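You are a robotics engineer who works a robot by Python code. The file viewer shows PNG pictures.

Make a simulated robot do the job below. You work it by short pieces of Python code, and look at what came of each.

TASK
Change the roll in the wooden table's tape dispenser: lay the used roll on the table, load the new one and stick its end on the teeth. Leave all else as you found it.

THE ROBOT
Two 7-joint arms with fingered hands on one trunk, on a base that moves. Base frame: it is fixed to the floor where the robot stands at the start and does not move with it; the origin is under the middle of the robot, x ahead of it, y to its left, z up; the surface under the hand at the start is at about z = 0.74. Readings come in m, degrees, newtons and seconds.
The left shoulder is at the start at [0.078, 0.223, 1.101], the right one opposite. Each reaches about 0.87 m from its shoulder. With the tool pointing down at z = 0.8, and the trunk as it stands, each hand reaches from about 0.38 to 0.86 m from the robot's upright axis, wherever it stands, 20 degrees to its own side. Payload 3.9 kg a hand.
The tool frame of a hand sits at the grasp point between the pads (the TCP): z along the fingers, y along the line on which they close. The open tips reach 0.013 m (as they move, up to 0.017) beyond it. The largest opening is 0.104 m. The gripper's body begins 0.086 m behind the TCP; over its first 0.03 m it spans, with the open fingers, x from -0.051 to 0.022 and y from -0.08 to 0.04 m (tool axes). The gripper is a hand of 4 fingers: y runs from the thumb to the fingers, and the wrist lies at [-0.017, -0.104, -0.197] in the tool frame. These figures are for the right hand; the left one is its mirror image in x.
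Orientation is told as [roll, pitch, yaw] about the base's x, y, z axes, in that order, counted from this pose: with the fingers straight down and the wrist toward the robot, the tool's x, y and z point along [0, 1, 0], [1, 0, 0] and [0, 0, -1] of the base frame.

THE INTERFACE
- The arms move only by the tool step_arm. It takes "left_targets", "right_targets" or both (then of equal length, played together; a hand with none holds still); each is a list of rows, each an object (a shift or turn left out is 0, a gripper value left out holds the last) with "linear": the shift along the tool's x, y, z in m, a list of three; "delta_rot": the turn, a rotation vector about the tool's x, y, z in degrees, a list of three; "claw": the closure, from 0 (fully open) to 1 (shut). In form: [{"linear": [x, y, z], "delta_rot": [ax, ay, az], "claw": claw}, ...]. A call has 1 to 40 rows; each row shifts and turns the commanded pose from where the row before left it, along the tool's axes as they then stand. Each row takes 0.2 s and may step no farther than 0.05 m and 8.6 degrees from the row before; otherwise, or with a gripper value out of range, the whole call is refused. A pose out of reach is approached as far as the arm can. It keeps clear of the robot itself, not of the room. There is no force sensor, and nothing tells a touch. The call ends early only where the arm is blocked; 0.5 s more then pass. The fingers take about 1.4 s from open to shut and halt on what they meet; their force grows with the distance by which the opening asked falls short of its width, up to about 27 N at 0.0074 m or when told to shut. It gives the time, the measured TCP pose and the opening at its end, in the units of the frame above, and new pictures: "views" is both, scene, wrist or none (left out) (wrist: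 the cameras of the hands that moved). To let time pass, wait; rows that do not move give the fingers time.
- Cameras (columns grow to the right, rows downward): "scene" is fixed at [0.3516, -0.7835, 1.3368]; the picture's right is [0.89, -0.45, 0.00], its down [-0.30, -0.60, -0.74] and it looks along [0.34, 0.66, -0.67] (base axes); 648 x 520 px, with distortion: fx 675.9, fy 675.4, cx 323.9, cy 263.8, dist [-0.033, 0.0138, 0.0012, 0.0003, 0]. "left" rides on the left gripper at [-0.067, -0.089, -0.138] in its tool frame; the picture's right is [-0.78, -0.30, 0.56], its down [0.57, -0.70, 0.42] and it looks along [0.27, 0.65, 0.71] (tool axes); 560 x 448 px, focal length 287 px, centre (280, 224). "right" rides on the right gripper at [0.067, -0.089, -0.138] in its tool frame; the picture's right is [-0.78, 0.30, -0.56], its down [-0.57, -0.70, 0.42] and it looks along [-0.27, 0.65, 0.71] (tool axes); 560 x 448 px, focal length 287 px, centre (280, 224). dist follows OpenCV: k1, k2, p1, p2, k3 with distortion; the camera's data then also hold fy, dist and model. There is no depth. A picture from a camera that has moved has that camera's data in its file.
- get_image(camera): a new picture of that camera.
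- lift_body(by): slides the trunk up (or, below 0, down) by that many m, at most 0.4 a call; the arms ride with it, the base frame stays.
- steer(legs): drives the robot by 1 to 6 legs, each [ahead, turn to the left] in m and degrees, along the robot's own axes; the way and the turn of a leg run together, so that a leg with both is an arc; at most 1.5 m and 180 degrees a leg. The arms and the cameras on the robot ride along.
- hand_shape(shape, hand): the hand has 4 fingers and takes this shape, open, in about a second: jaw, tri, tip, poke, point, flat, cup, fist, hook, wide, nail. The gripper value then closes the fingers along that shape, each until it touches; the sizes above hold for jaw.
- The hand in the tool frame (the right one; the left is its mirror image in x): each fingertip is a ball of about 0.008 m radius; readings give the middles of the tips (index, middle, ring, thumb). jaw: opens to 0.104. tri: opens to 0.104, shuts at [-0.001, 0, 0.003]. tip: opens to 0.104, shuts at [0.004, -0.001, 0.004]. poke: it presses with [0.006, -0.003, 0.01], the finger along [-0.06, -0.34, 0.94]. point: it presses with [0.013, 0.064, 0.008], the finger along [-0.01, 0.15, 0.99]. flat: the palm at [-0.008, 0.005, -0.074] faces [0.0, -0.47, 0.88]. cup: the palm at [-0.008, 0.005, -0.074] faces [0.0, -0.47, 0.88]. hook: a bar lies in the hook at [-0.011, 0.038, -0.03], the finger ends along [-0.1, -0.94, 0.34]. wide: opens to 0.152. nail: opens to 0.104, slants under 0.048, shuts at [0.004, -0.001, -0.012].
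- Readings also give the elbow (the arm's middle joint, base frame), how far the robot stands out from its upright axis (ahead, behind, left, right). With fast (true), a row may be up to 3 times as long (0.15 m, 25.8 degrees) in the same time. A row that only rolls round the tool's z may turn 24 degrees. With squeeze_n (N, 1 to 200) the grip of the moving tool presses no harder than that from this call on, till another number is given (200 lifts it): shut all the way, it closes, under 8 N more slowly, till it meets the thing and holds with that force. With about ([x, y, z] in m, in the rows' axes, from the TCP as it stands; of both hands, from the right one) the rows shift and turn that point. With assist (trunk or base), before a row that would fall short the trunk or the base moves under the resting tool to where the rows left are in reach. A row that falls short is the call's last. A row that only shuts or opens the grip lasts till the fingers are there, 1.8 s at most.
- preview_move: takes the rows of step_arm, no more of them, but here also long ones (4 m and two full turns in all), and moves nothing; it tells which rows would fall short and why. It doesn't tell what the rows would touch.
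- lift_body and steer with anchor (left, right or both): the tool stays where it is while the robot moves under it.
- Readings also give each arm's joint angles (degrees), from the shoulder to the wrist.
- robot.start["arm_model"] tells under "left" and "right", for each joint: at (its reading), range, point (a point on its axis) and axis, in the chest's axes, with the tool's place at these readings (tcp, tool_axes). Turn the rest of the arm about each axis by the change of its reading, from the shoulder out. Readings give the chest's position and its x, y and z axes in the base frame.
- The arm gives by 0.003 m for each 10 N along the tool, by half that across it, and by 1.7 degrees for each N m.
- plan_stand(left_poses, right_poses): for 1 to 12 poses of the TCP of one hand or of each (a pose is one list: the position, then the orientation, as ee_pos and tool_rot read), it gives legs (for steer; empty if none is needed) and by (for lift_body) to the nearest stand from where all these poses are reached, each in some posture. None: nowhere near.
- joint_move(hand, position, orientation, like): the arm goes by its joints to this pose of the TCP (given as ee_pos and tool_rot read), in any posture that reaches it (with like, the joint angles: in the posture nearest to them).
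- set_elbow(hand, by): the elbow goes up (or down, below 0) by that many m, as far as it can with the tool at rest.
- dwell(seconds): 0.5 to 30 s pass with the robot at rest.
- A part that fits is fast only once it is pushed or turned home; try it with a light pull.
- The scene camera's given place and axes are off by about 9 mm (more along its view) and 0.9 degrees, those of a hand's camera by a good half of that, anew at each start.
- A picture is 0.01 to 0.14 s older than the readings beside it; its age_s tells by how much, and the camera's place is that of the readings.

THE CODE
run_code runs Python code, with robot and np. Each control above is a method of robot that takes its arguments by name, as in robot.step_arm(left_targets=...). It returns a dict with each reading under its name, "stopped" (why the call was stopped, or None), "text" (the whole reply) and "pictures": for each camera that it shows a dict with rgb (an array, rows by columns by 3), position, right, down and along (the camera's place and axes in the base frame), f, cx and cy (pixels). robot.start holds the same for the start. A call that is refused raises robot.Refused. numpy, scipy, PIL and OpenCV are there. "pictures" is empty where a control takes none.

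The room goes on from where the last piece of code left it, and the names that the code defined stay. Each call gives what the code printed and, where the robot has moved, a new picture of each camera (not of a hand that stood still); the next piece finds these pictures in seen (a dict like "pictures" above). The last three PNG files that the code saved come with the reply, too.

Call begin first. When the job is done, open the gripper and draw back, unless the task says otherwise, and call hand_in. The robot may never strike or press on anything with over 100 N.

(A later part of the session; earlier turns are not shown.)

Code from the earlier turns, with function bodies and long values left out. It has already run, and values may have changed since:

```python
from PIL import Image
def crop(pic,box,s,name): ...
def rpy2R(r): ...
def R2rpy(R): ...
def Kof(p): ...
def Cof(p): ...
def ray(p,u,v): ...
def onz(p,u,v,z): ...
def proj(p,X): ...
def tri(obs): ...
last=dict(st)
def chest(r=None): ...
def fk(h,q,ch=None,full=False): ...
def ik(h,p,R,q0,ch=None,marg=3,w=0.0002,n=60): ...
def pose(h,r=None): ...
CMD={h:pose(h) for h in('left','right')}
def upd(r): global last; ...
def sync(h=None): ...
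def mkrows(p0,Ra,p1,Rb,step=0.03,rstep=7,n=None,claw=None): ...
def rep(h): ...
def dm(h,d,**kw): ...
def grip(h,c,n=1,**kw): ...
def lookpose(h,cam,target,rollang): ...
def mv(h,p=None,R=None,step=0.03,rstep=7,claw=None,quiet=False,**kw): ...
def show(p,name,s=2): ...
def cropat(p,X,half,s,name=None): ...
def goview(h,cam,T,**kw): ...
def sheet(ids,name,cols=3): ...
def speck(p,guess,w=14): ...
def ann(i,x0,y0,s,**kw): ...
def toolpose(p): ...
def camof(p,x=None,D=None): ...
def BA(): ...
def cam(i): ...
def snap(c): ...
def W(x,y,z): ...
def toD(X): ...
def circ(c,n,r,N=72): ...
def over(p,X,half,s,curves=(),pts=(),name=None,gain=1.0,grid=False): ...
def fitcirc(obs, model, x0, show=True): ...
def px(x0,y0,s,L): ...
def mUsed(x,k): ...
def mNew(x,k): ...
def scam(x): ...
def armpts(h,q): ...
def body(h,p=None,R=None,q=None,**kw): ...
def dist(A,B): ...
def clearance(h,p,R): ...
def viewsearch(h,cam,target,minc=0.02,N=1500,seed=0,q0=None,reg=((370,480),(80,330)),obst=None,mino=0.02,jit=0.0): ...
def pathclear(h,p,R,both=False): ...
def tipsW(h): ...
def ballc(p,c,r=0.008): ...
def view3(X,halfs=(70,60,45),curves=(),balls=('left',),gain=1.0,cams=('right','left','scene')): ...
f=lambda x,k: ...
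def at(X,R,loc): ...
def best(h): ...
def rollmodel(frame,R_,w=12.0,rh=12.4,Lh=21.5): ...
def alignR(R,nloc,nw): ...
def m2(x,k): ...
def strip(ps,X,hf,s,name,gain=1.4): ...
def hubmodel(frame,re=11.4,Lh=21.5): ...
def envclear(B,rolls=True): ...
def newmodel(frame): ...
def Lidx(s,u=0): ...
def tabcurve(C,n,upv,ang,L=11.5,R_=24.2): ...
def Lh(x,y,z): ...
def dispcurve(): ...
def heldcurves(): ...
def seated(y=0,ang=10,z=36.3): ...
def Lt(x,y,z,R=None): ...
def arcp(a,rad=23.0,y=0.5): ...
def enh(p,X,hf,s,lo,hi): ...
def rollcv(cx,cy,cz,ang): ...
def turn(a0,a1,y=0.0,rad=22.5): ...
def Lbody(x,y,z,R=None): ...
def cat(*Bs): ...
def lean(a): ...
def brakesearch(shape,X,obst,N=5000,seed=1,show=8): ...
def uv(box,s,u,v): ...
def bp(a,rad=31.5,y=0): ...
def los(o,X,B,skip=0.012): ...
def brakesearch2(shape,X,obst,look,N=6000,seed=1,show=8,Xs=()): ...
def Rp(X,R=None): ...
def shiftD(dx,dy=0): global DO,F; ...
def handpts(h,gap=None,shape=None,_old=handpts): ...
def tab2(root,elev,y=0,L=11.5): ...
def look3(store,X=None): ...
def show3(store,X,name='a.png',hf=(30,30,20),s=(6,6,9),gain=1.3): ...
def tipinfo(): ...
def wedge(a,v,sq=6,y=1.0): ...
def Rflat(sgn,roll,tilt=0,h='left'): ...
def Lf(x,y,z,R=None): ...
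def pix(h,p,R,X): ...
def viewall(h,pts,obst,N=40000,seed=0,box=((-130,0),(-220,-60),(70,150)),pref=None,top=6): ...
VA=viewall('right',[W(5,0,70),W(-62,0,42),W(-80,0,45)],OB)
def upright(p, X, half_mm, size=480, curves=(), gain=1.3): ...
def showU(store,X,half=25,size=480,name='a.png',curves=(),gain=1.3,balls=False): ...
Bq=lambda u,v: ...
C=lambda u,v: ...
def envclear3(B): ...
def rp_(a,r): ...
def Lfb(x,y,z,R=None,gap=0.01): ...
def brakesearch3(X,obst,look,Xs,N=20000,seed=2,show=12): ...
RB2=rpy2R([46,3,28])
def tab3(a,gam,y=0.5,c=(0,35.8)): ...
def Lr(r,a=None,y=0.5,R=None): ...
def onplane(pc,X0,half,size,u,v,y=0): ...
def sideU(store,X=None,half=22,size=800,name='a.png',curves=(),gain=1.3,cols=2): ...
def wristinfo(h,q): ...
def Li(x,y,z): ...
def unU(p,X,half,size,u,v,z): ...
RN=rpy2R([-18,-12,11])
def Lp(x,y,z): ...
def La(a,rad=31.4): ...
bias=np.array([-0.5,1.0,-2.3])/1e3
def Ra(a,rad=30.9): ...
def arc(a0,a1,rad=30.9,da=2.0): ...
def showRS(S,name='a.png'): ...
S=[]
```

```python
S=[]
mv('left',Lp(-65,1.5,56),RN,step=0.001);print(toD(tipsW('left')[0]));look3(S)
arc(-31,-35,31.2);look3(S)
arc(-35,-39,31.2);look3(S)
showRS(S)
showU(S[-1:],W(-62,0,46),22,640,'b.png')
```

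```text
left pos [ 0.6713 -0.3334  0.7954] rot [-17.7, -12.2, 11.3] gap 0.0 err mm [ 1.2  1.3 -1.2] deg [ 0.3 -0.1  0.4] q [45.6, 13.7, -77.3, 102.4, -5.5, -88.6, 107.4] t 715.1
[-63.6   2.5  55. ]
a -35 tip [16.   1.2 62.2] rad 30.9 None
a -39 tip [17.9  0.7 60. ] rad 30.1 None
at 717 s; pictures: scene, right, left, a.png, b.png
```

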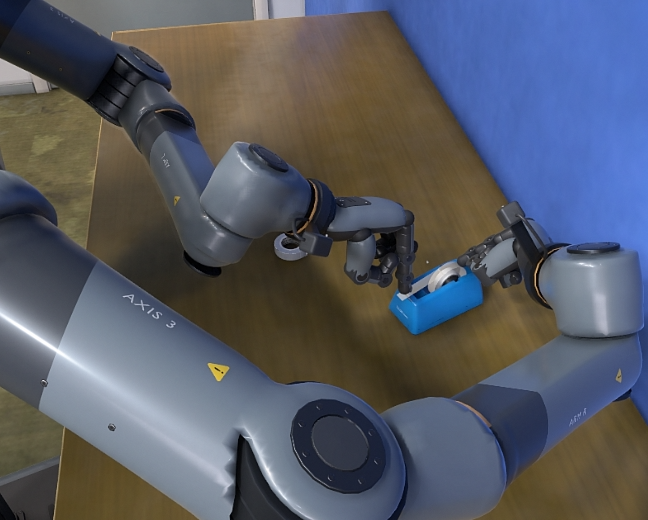

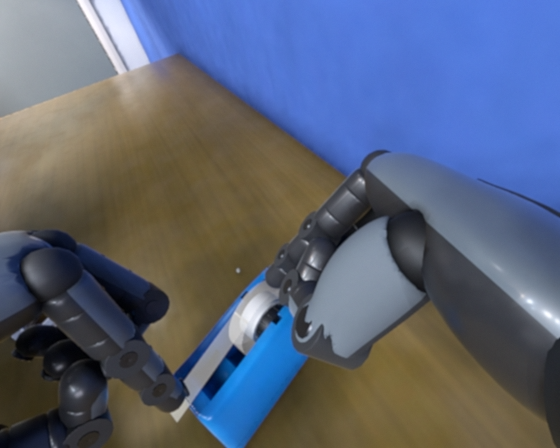

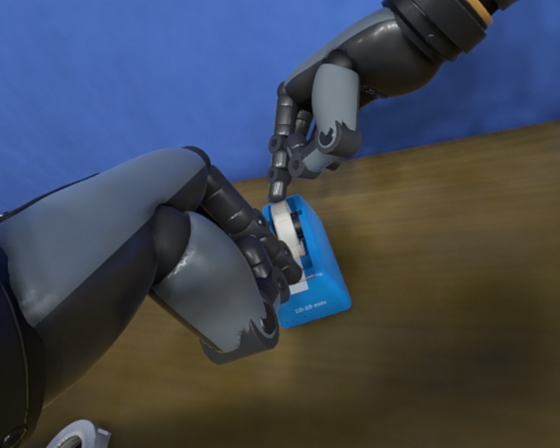

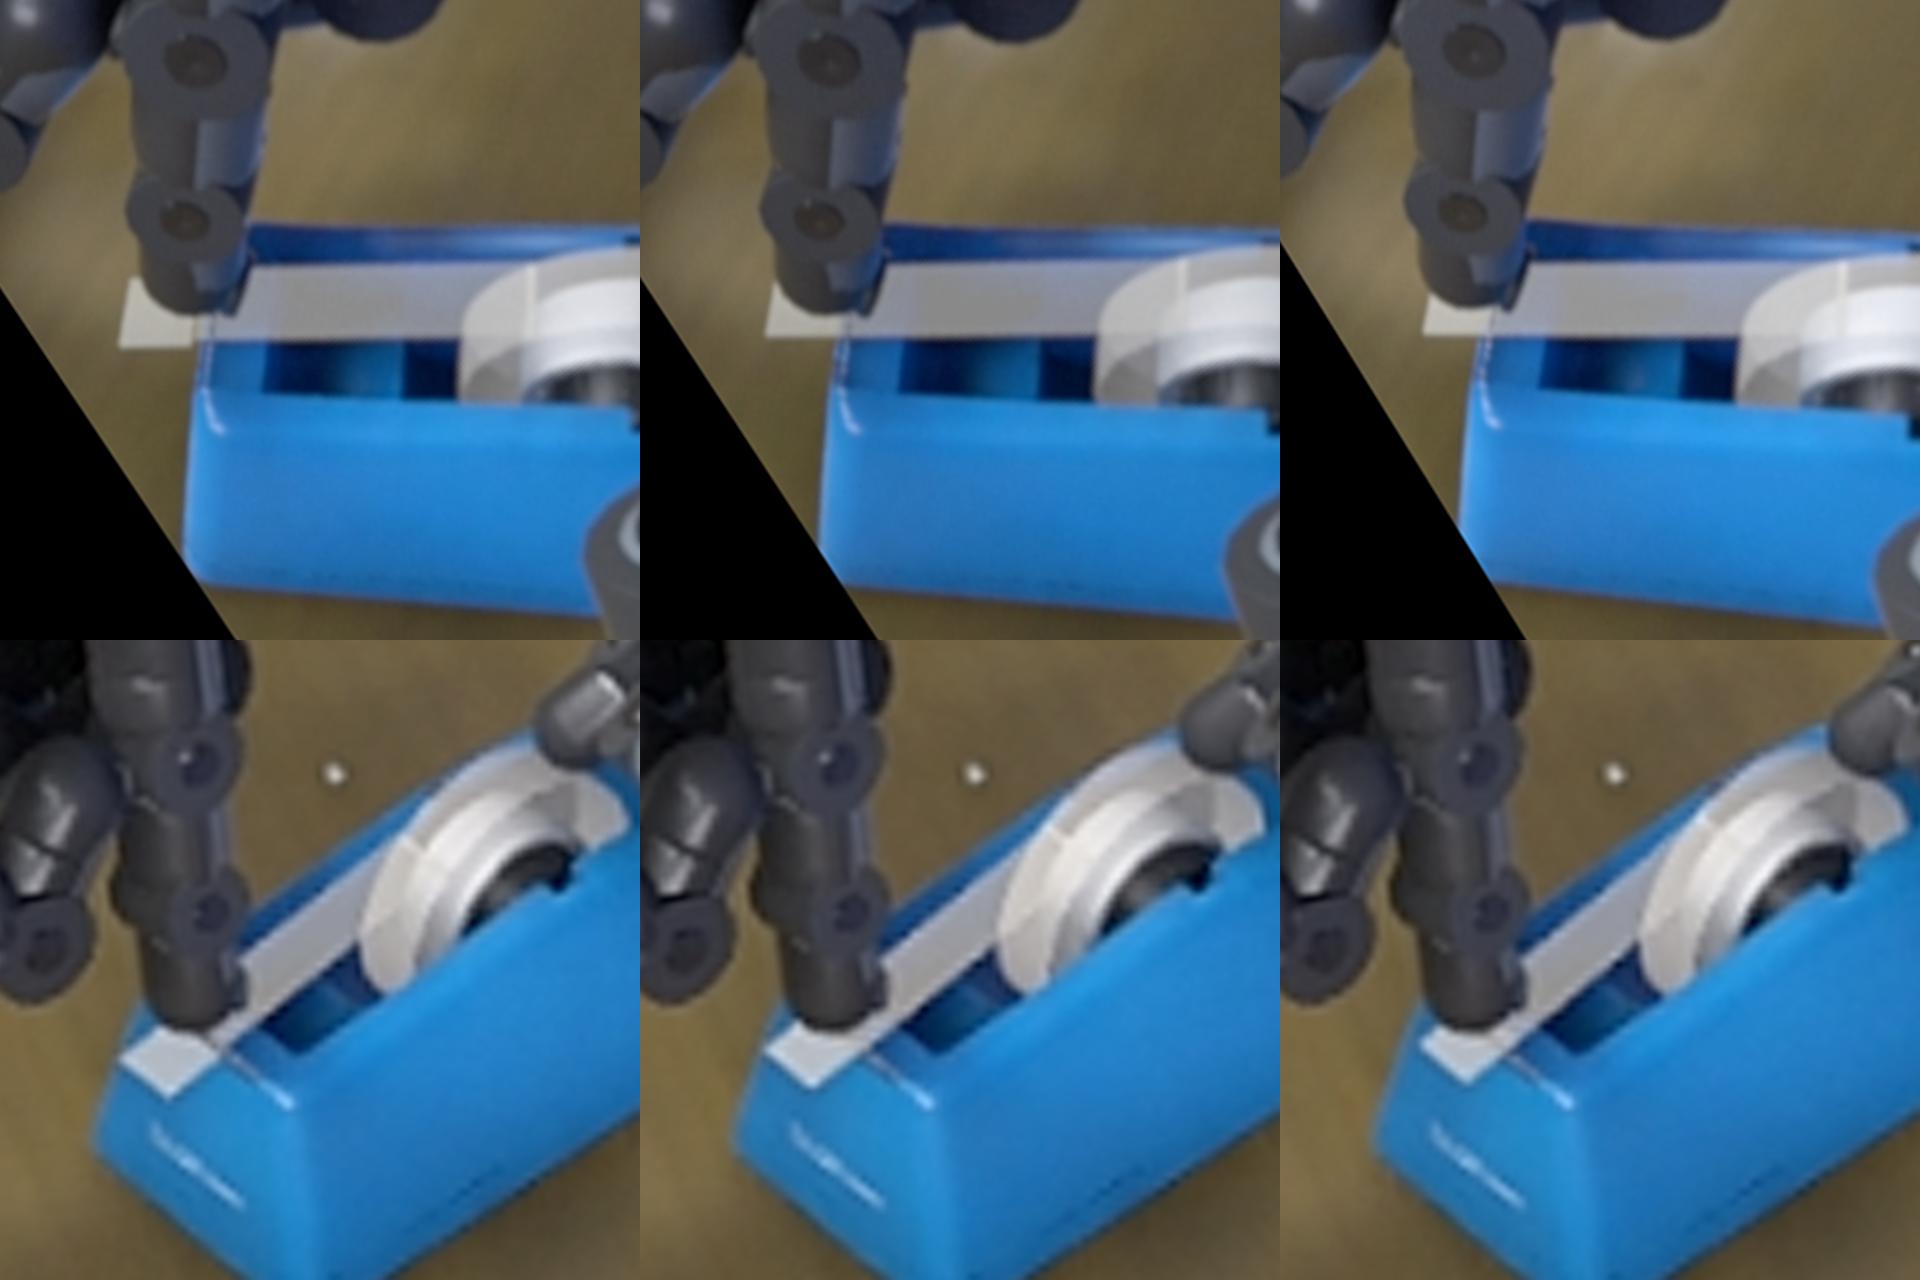

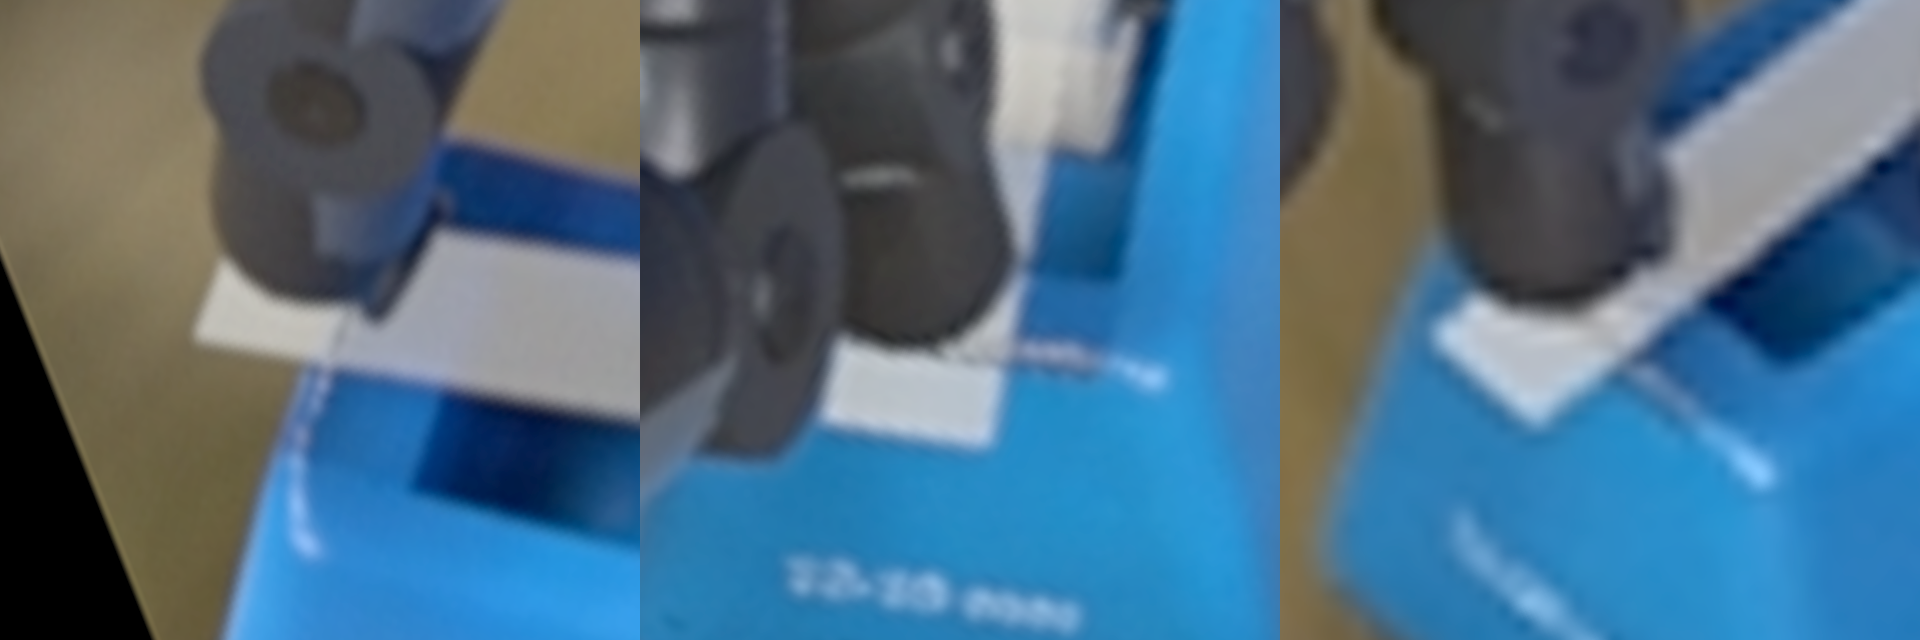

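```python
S=[]
for z in (53.5,52,50.5,49.5):
    mv('left',Lp(-65.5,1.0,z),RN,step=0.0008);print(toD(tipsW('left')[0]),last['chest axes'][0])
    if z in(52,): look3(S)
    if pose('left')[0][2]-CMD['left'][0][2]>0.0025: break
upd(robot.dwell(seconds=1.5));rep('left');look3(S)
showU(S,W(-58,0,46),26,640,'a.png')
```

```text
left pos [ 0.6699 -0.3323  0.7937] rot [-17.7, -12.2, 11.3] gap 0.0 err mm [ 0.3  2.9 -0.4] deg [ 0.3 -0.1  0.4] q [45.4, 13.8, -77.5, 102.3, -5.7, -88.4, 107.6] t 717.6
[-64.9   3.7  53.3] [1.0, -0.0031, -0.0001]
left pos [ 0.6699 -0.3331  0.7933] rot [-17.9, -12.3, 11.3] gap 0.0 err mm [0.3 2.1 0.7] deg [ 0.2 -0.3  0.3] q [45.4, 13.6, -77.6, 102.1, -5.9, -88.3, 107.7] t 718.4
[-65.    2.9  52.9] [1.0, -0.003, 0.0003]
left pos [ 0.6698 -0.3332  0.7931] rot [-17.9, -12.4, 11.3] gap 0.0 err mm [0.2 2.  2. ] deg [ 0.2 -0.4  0.3] q [45.3, 13.6, -77.6, 102.1, -6.1, -88.3, 107.8] t 719.1
[-65.1   2.8  52.7] [1.0, -0.0031, 0.0003]
left pos [ 0.6696 -0.3332  0.7931] rot [-18.0, -12.4, 11.2] gap 0.0 err mm [-0.  2.  3.] deg [ 0.1 -0.4  0.2] q [45.3, 13.6, -77.6, 102.1, -6.1, -88.3, 107.8] t 719.6
[-65.3   2.8  52.7] [1.0, -0.0031, 0.0004]
left pos [ 0.6694 -0.3331  0.7918] rot [-18.0, -12.3, 11.2] gap 0.0 err mm [-0.2  2.1  1.7] deg [ 0.1 -0.3  0.2] q [45.2, 13.7, -77.6, 102.1, -6.2, -88.1, 107.8] t 721.1
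at 721 s; pictures: scene, left, a.png
```

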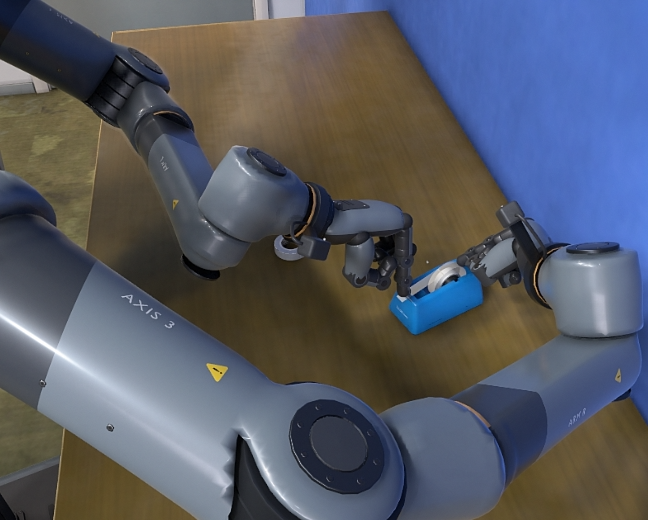

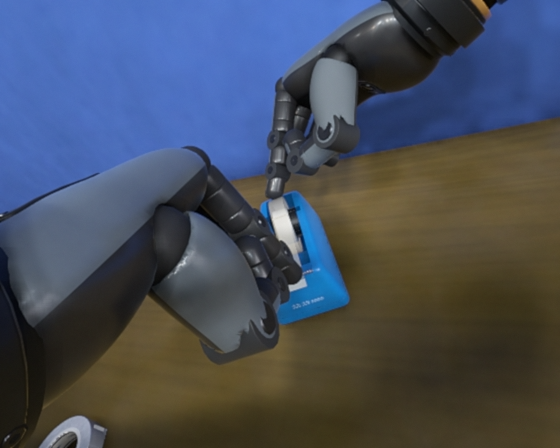

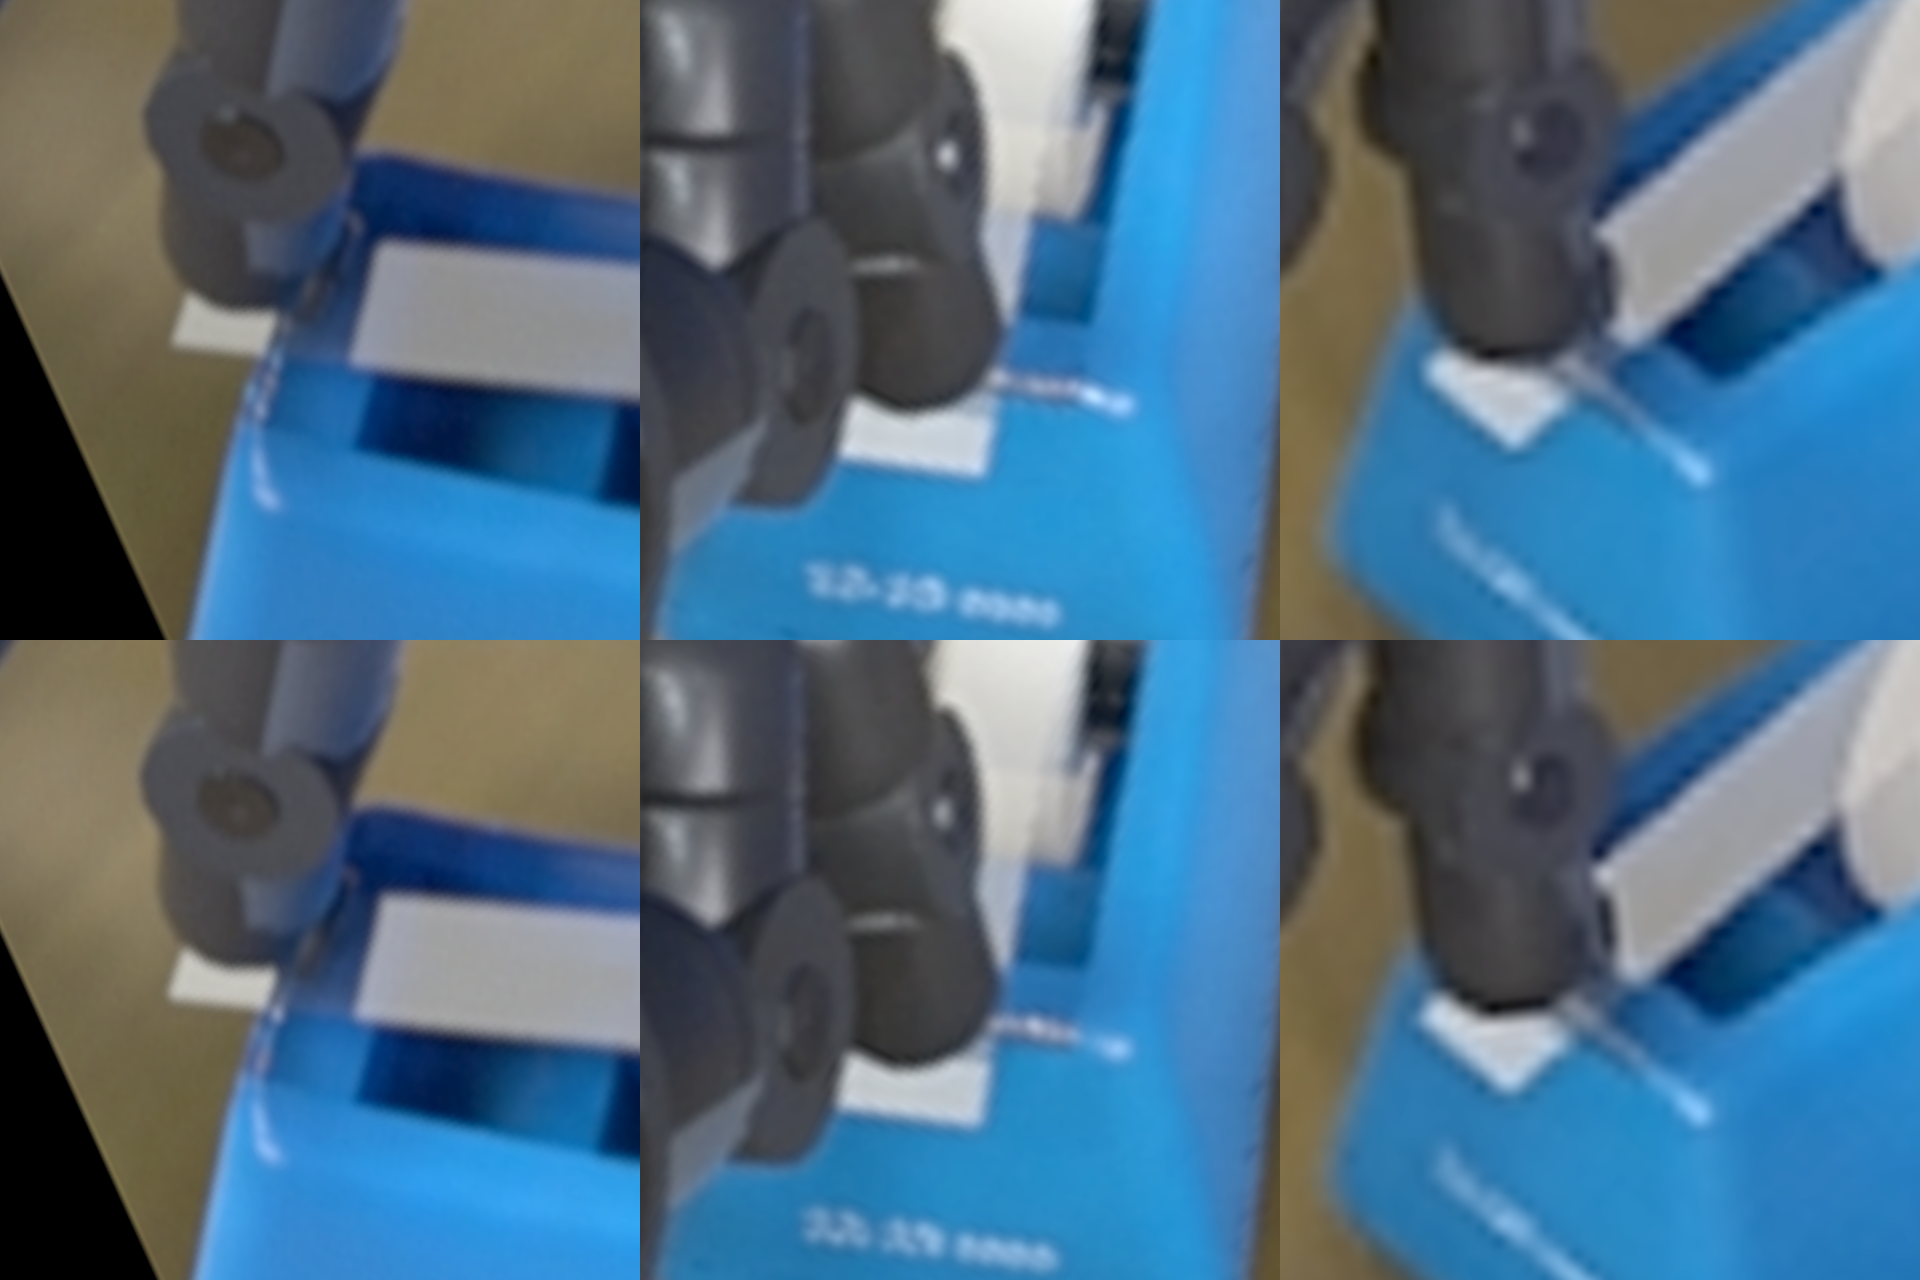

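```python
S=[]
mv('left',Lp(-65.5,1.0,56),RN,step=0.0015,quiet=True)
mv('left',Lp(-78,6,72),RN,step=0.004);look3(S)
arc(-39,-41,31.2,da=0.5);look3(S)
arc(-41,-44,31.2,da=0.5);look3(S)
ims=[upright(r[0],W(-45,0,48),38,640,[],1.2) for r in S];ims2=[upright(r[2],W(-42,0,48),42,640,[],1.2) for r in S]
Image.fromarray(np.vstack([np.hstack(ims),np.hstack(ims2)])).save('a.png')
```

```text
left pos [ 0.6556 -0.33    0.8118] rot [-17.7, -12.2, 11.2] gap 0.0 err mm [-1.1  1.3 -0.8] deg [ 0.3 -0.1  0.3] q [45.6, 14.4, -77.1, 106.6, -5.3, -92.1, 107.0] t 724.5
a -41 tip [19.1  1.5 59.1] rad 30.1 None
a -44 tip [19.5  0.6 57.5] rad 29.2 None
at 727 s; pictures: scene, left, a.png
```

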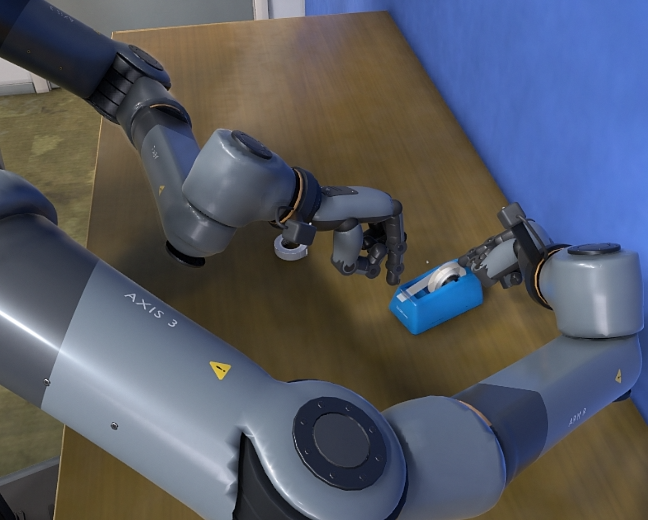

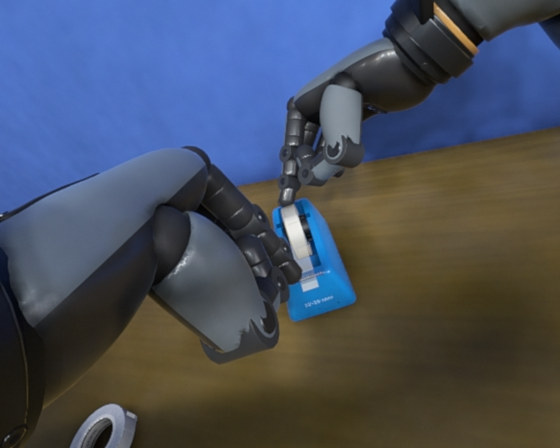

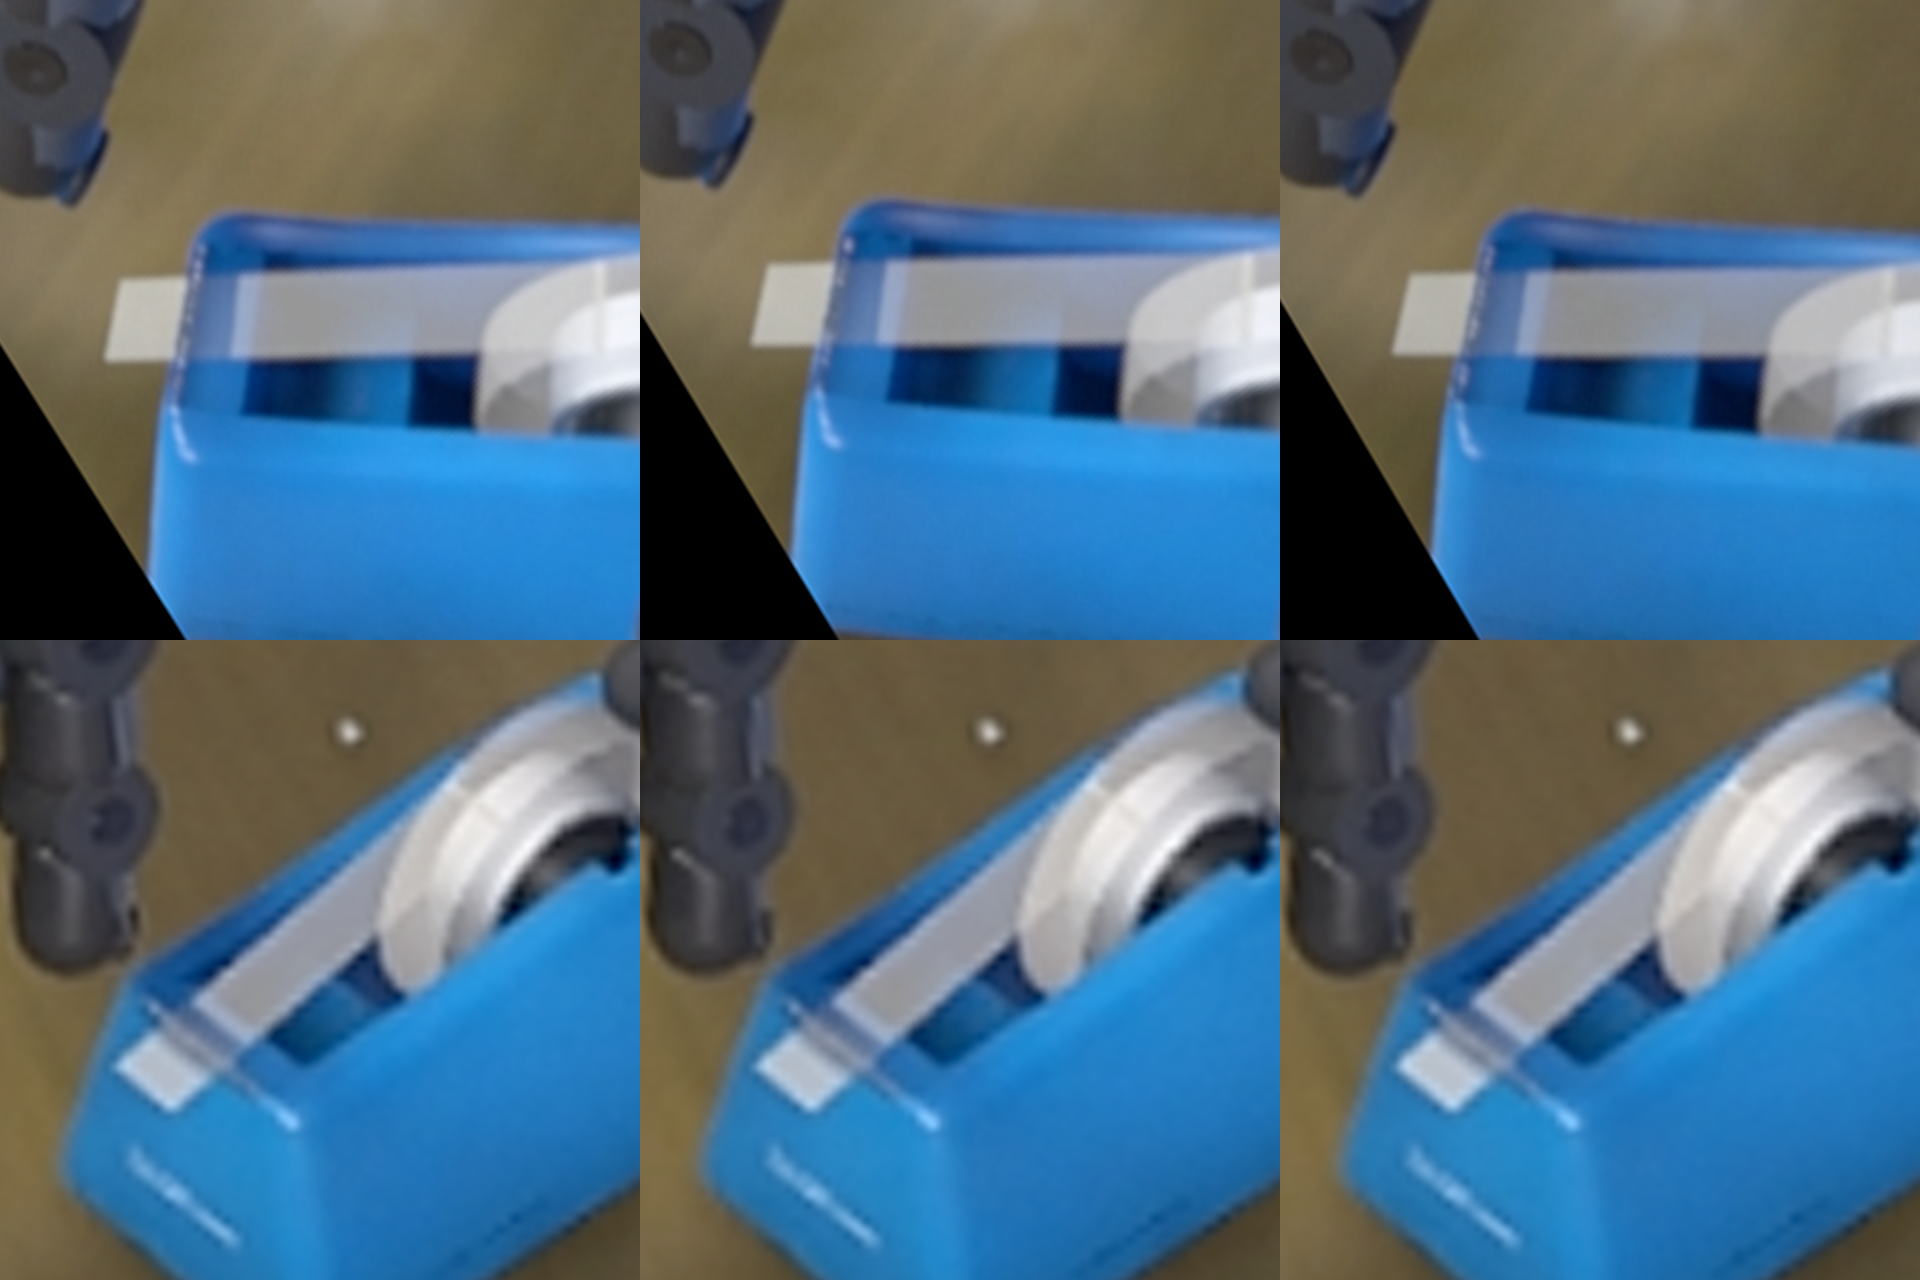

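```python
S=S[-1:]
arc(-44,-47.5,31.2,da=0.7);rep('right');look3(S)
ims=[upright(r[2],W(-22,0,48),55,800,[],1.2) for r in S];ims2=[upright(r[1],W(-25,0,50),50,800,[],1.2) for r in S]
Image.fromarray(np.vstack([np.hstack(ims),np.hstack(ims2)])).save('a.png')
```

```text
a -47.5 tip [22.3  2.1 54.1] rad 28.8 None
right pos [ 0.7616 -0.3417  0.792 ] rot [46.1, 3.2, 27.7] gap 0.0 err mm [-1.4  0.5 -4.4] deg [-0.   0.2 -0.3] q [39.9, 58.3, -55.0, 69.1, -46.3, 52.6, 154.2] t 728.7
at 729 s; pictures: scene, a.png
```

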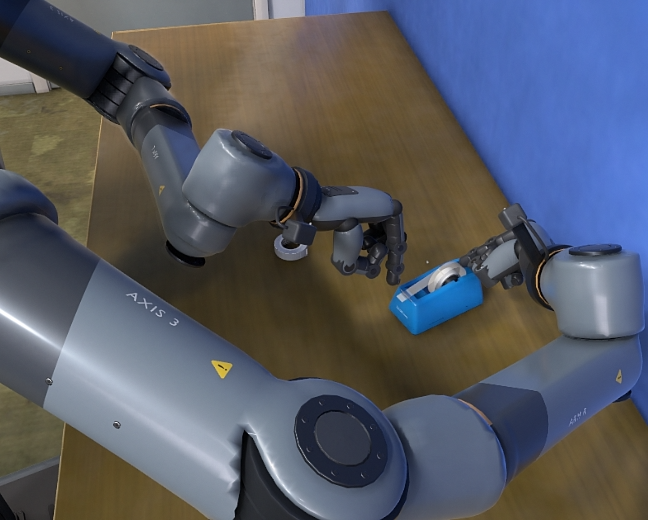

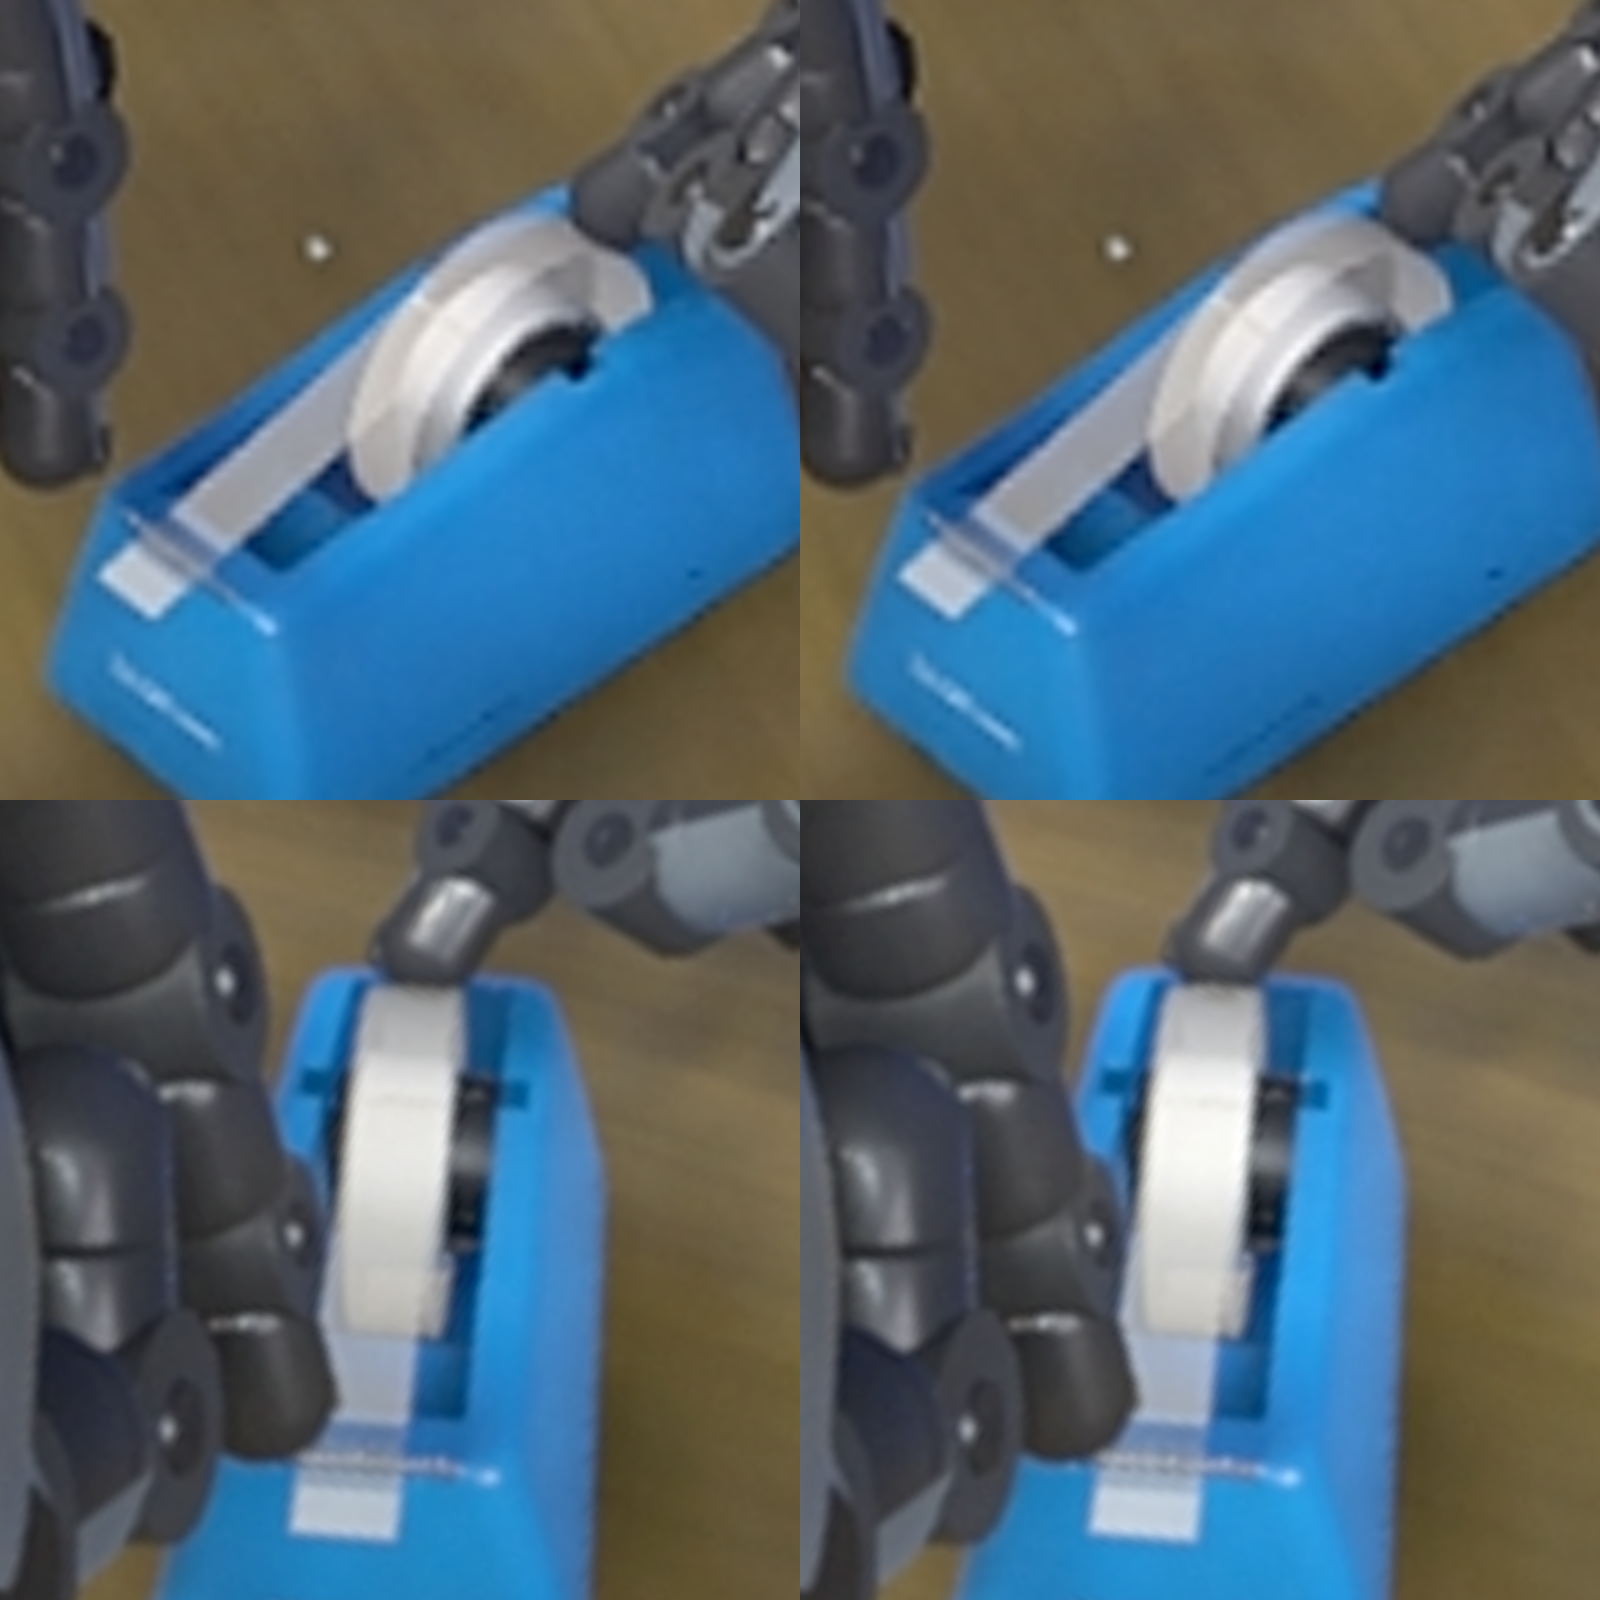

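```python
S=[]
mv('right',Ra(-45,38),RB2,step=0.002,quiet=True);look3(S)
arc(-45,0,38,da=8)
mv('right',Ra(0,33),RB2,step=0.002,quiet=True)
mv('right',Ra(0,30.7),RB2,step=0.0008);print(toD(tipsW('right')[0]));look3(S)
arc(0,-5,30.7,da=1);rep('right');look3(S)
ims=[upright(r[2],W(-30,0,50),50,640,[],1.2) for r in S];ims2=[upright(r[1],W(-25,0,52),45,640,[],1.2) for r in S]
Image.fromarray(np.vstack([np.hstack(ims),np.hstack(ims2)])).save('a.png')
```

```text
a 0 tip [-0.9 -0.2 73.4] rad 37.6 None
right pos [ 0.7407 -0.3439  0.8058] rot [46.2, 3.1, 27.7] gap 0.0 err mm [ 0.7  0.3 -0.2] deg [ 0.1  0.2 -0.3] q [36.0, 62.2, -51.8, 76.3, -47.8, 51.4, 156.7] t 733.0
[ 0.9  0.3 69.3]
a -5 tip [ 2.8  1.4 67.5] rad 31.8 None
right pos [ 0.7418 -0.3441  0.8047] rot [46.2, 2.9, 27.6] gap 0.0 err mm [-0.9 -0.1 -1.2] deg [ 0.2  0.  -0.4] q [36.3, 61.8, -51.9, 75.5, -47.7, 51.6, 156.5] t 734.4
at 734 s; pictures: scene, right, a.png
```

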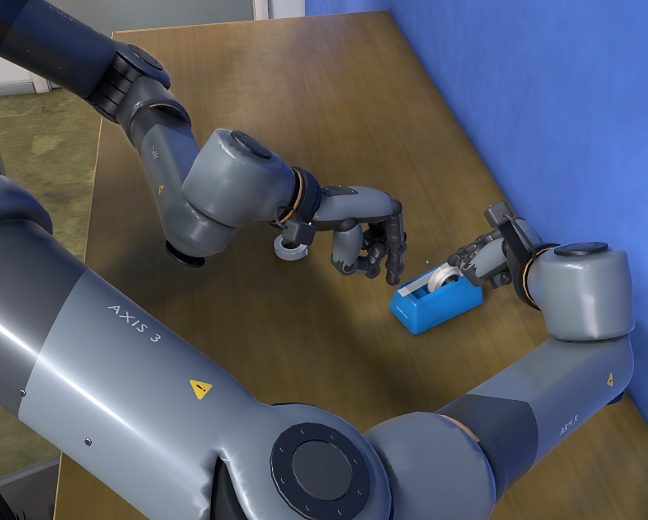

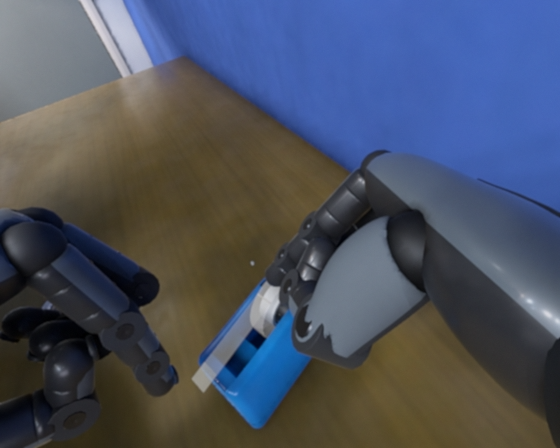

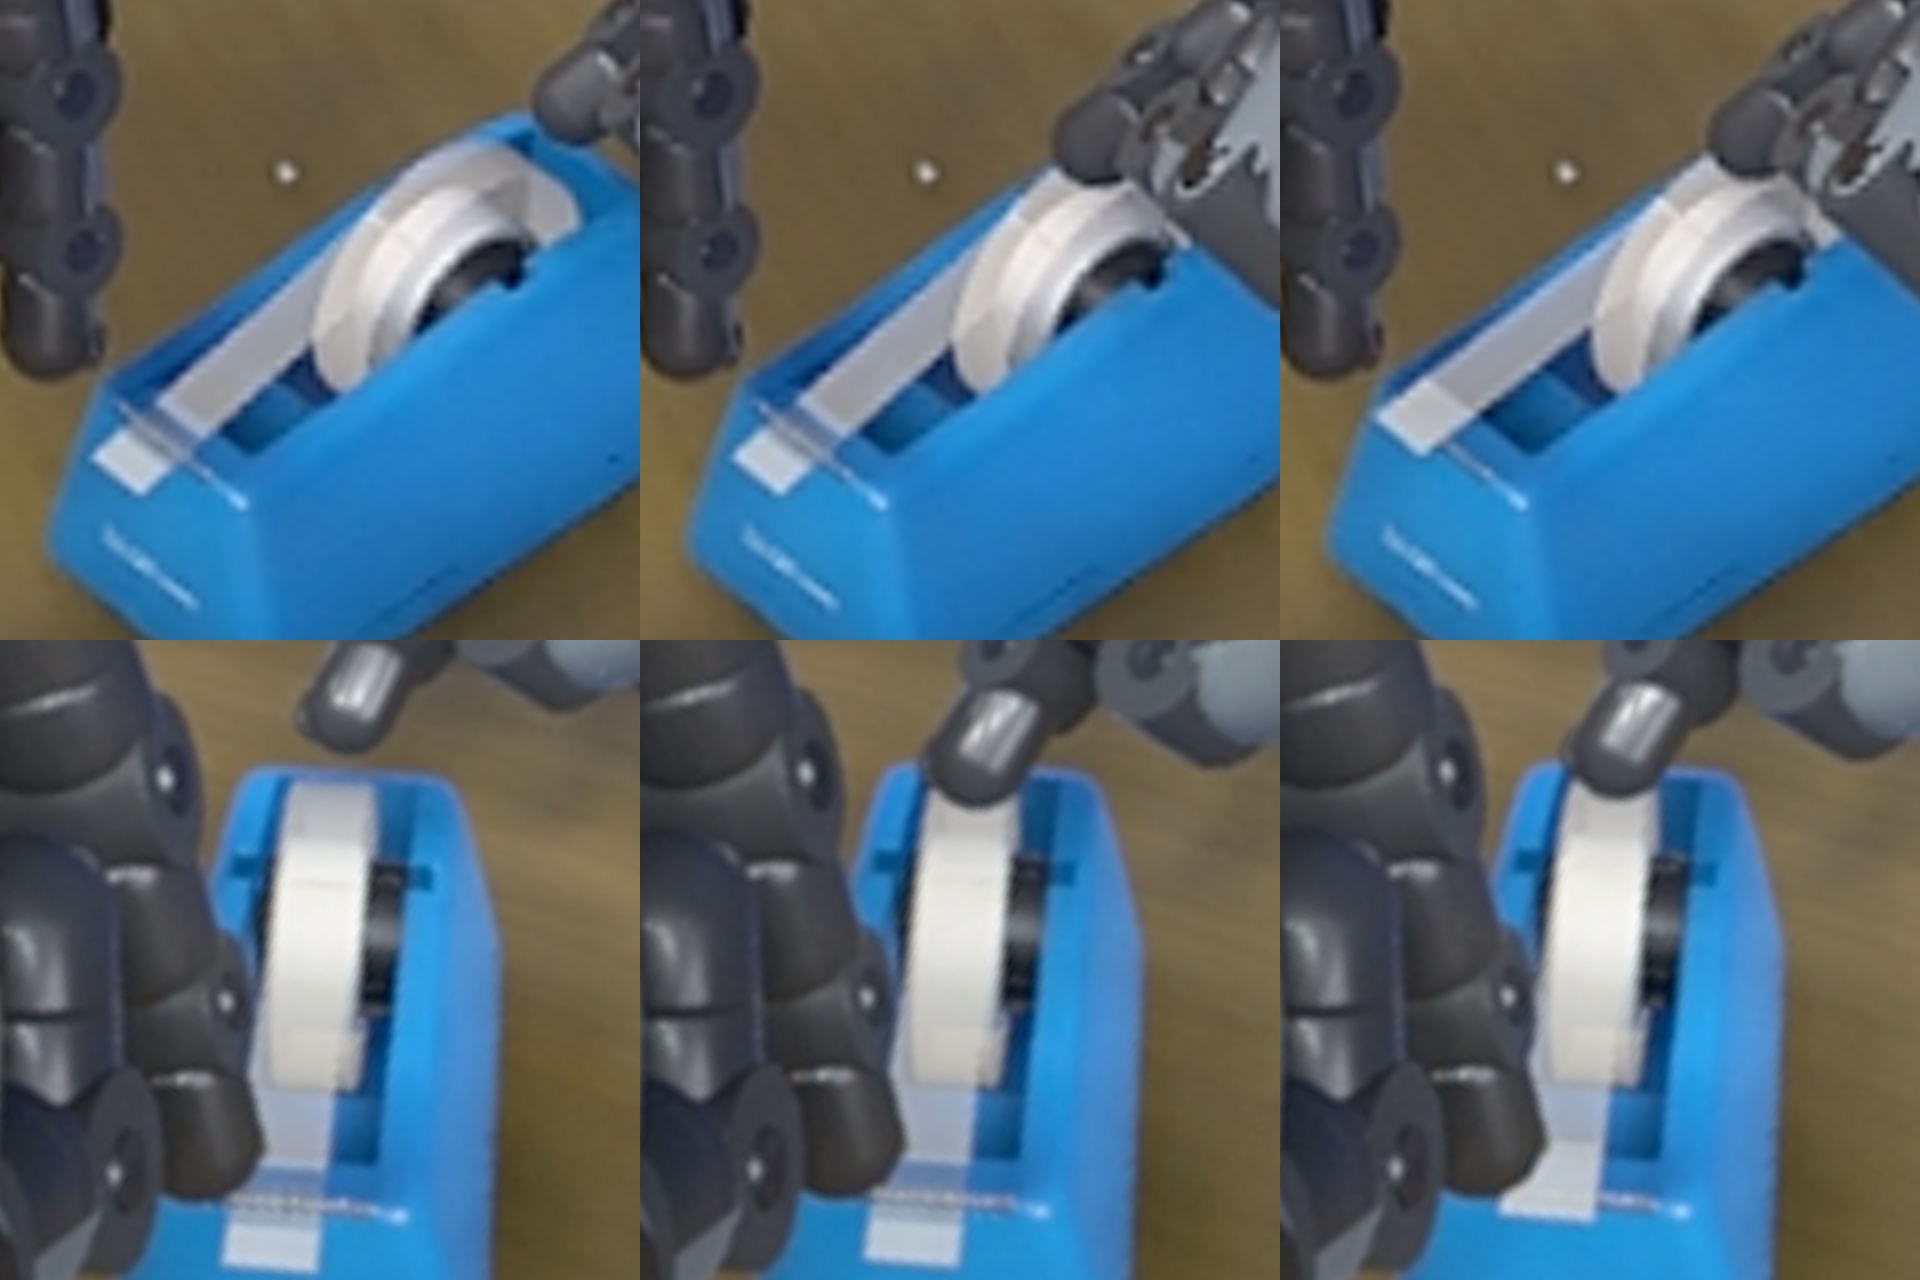

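```python
ST=S
ims=[upright(r[2],W(-14,0,56),16,640,[],1.0) for r in S];ims2=[upright(r[2],W(-63,0,45),16,640,[],1.0) for r in S]
Image.fromarray(np.vstack([np.hstack(ims),np.hstack(ims2)])).save('a.png')
ims=[upright(r[0],W(-14,0,56),16,640,[],1.0) for r in S];ims2=[upright(r[0],W(-63,0,45),16,640,[],1.0) for r in S]
Image.fromarray(np.vstack([np.hstack(ims),np.hstack(ims2)])).save('b.png')
```

```text
at 734 s; pictures: a.png, b.png
```

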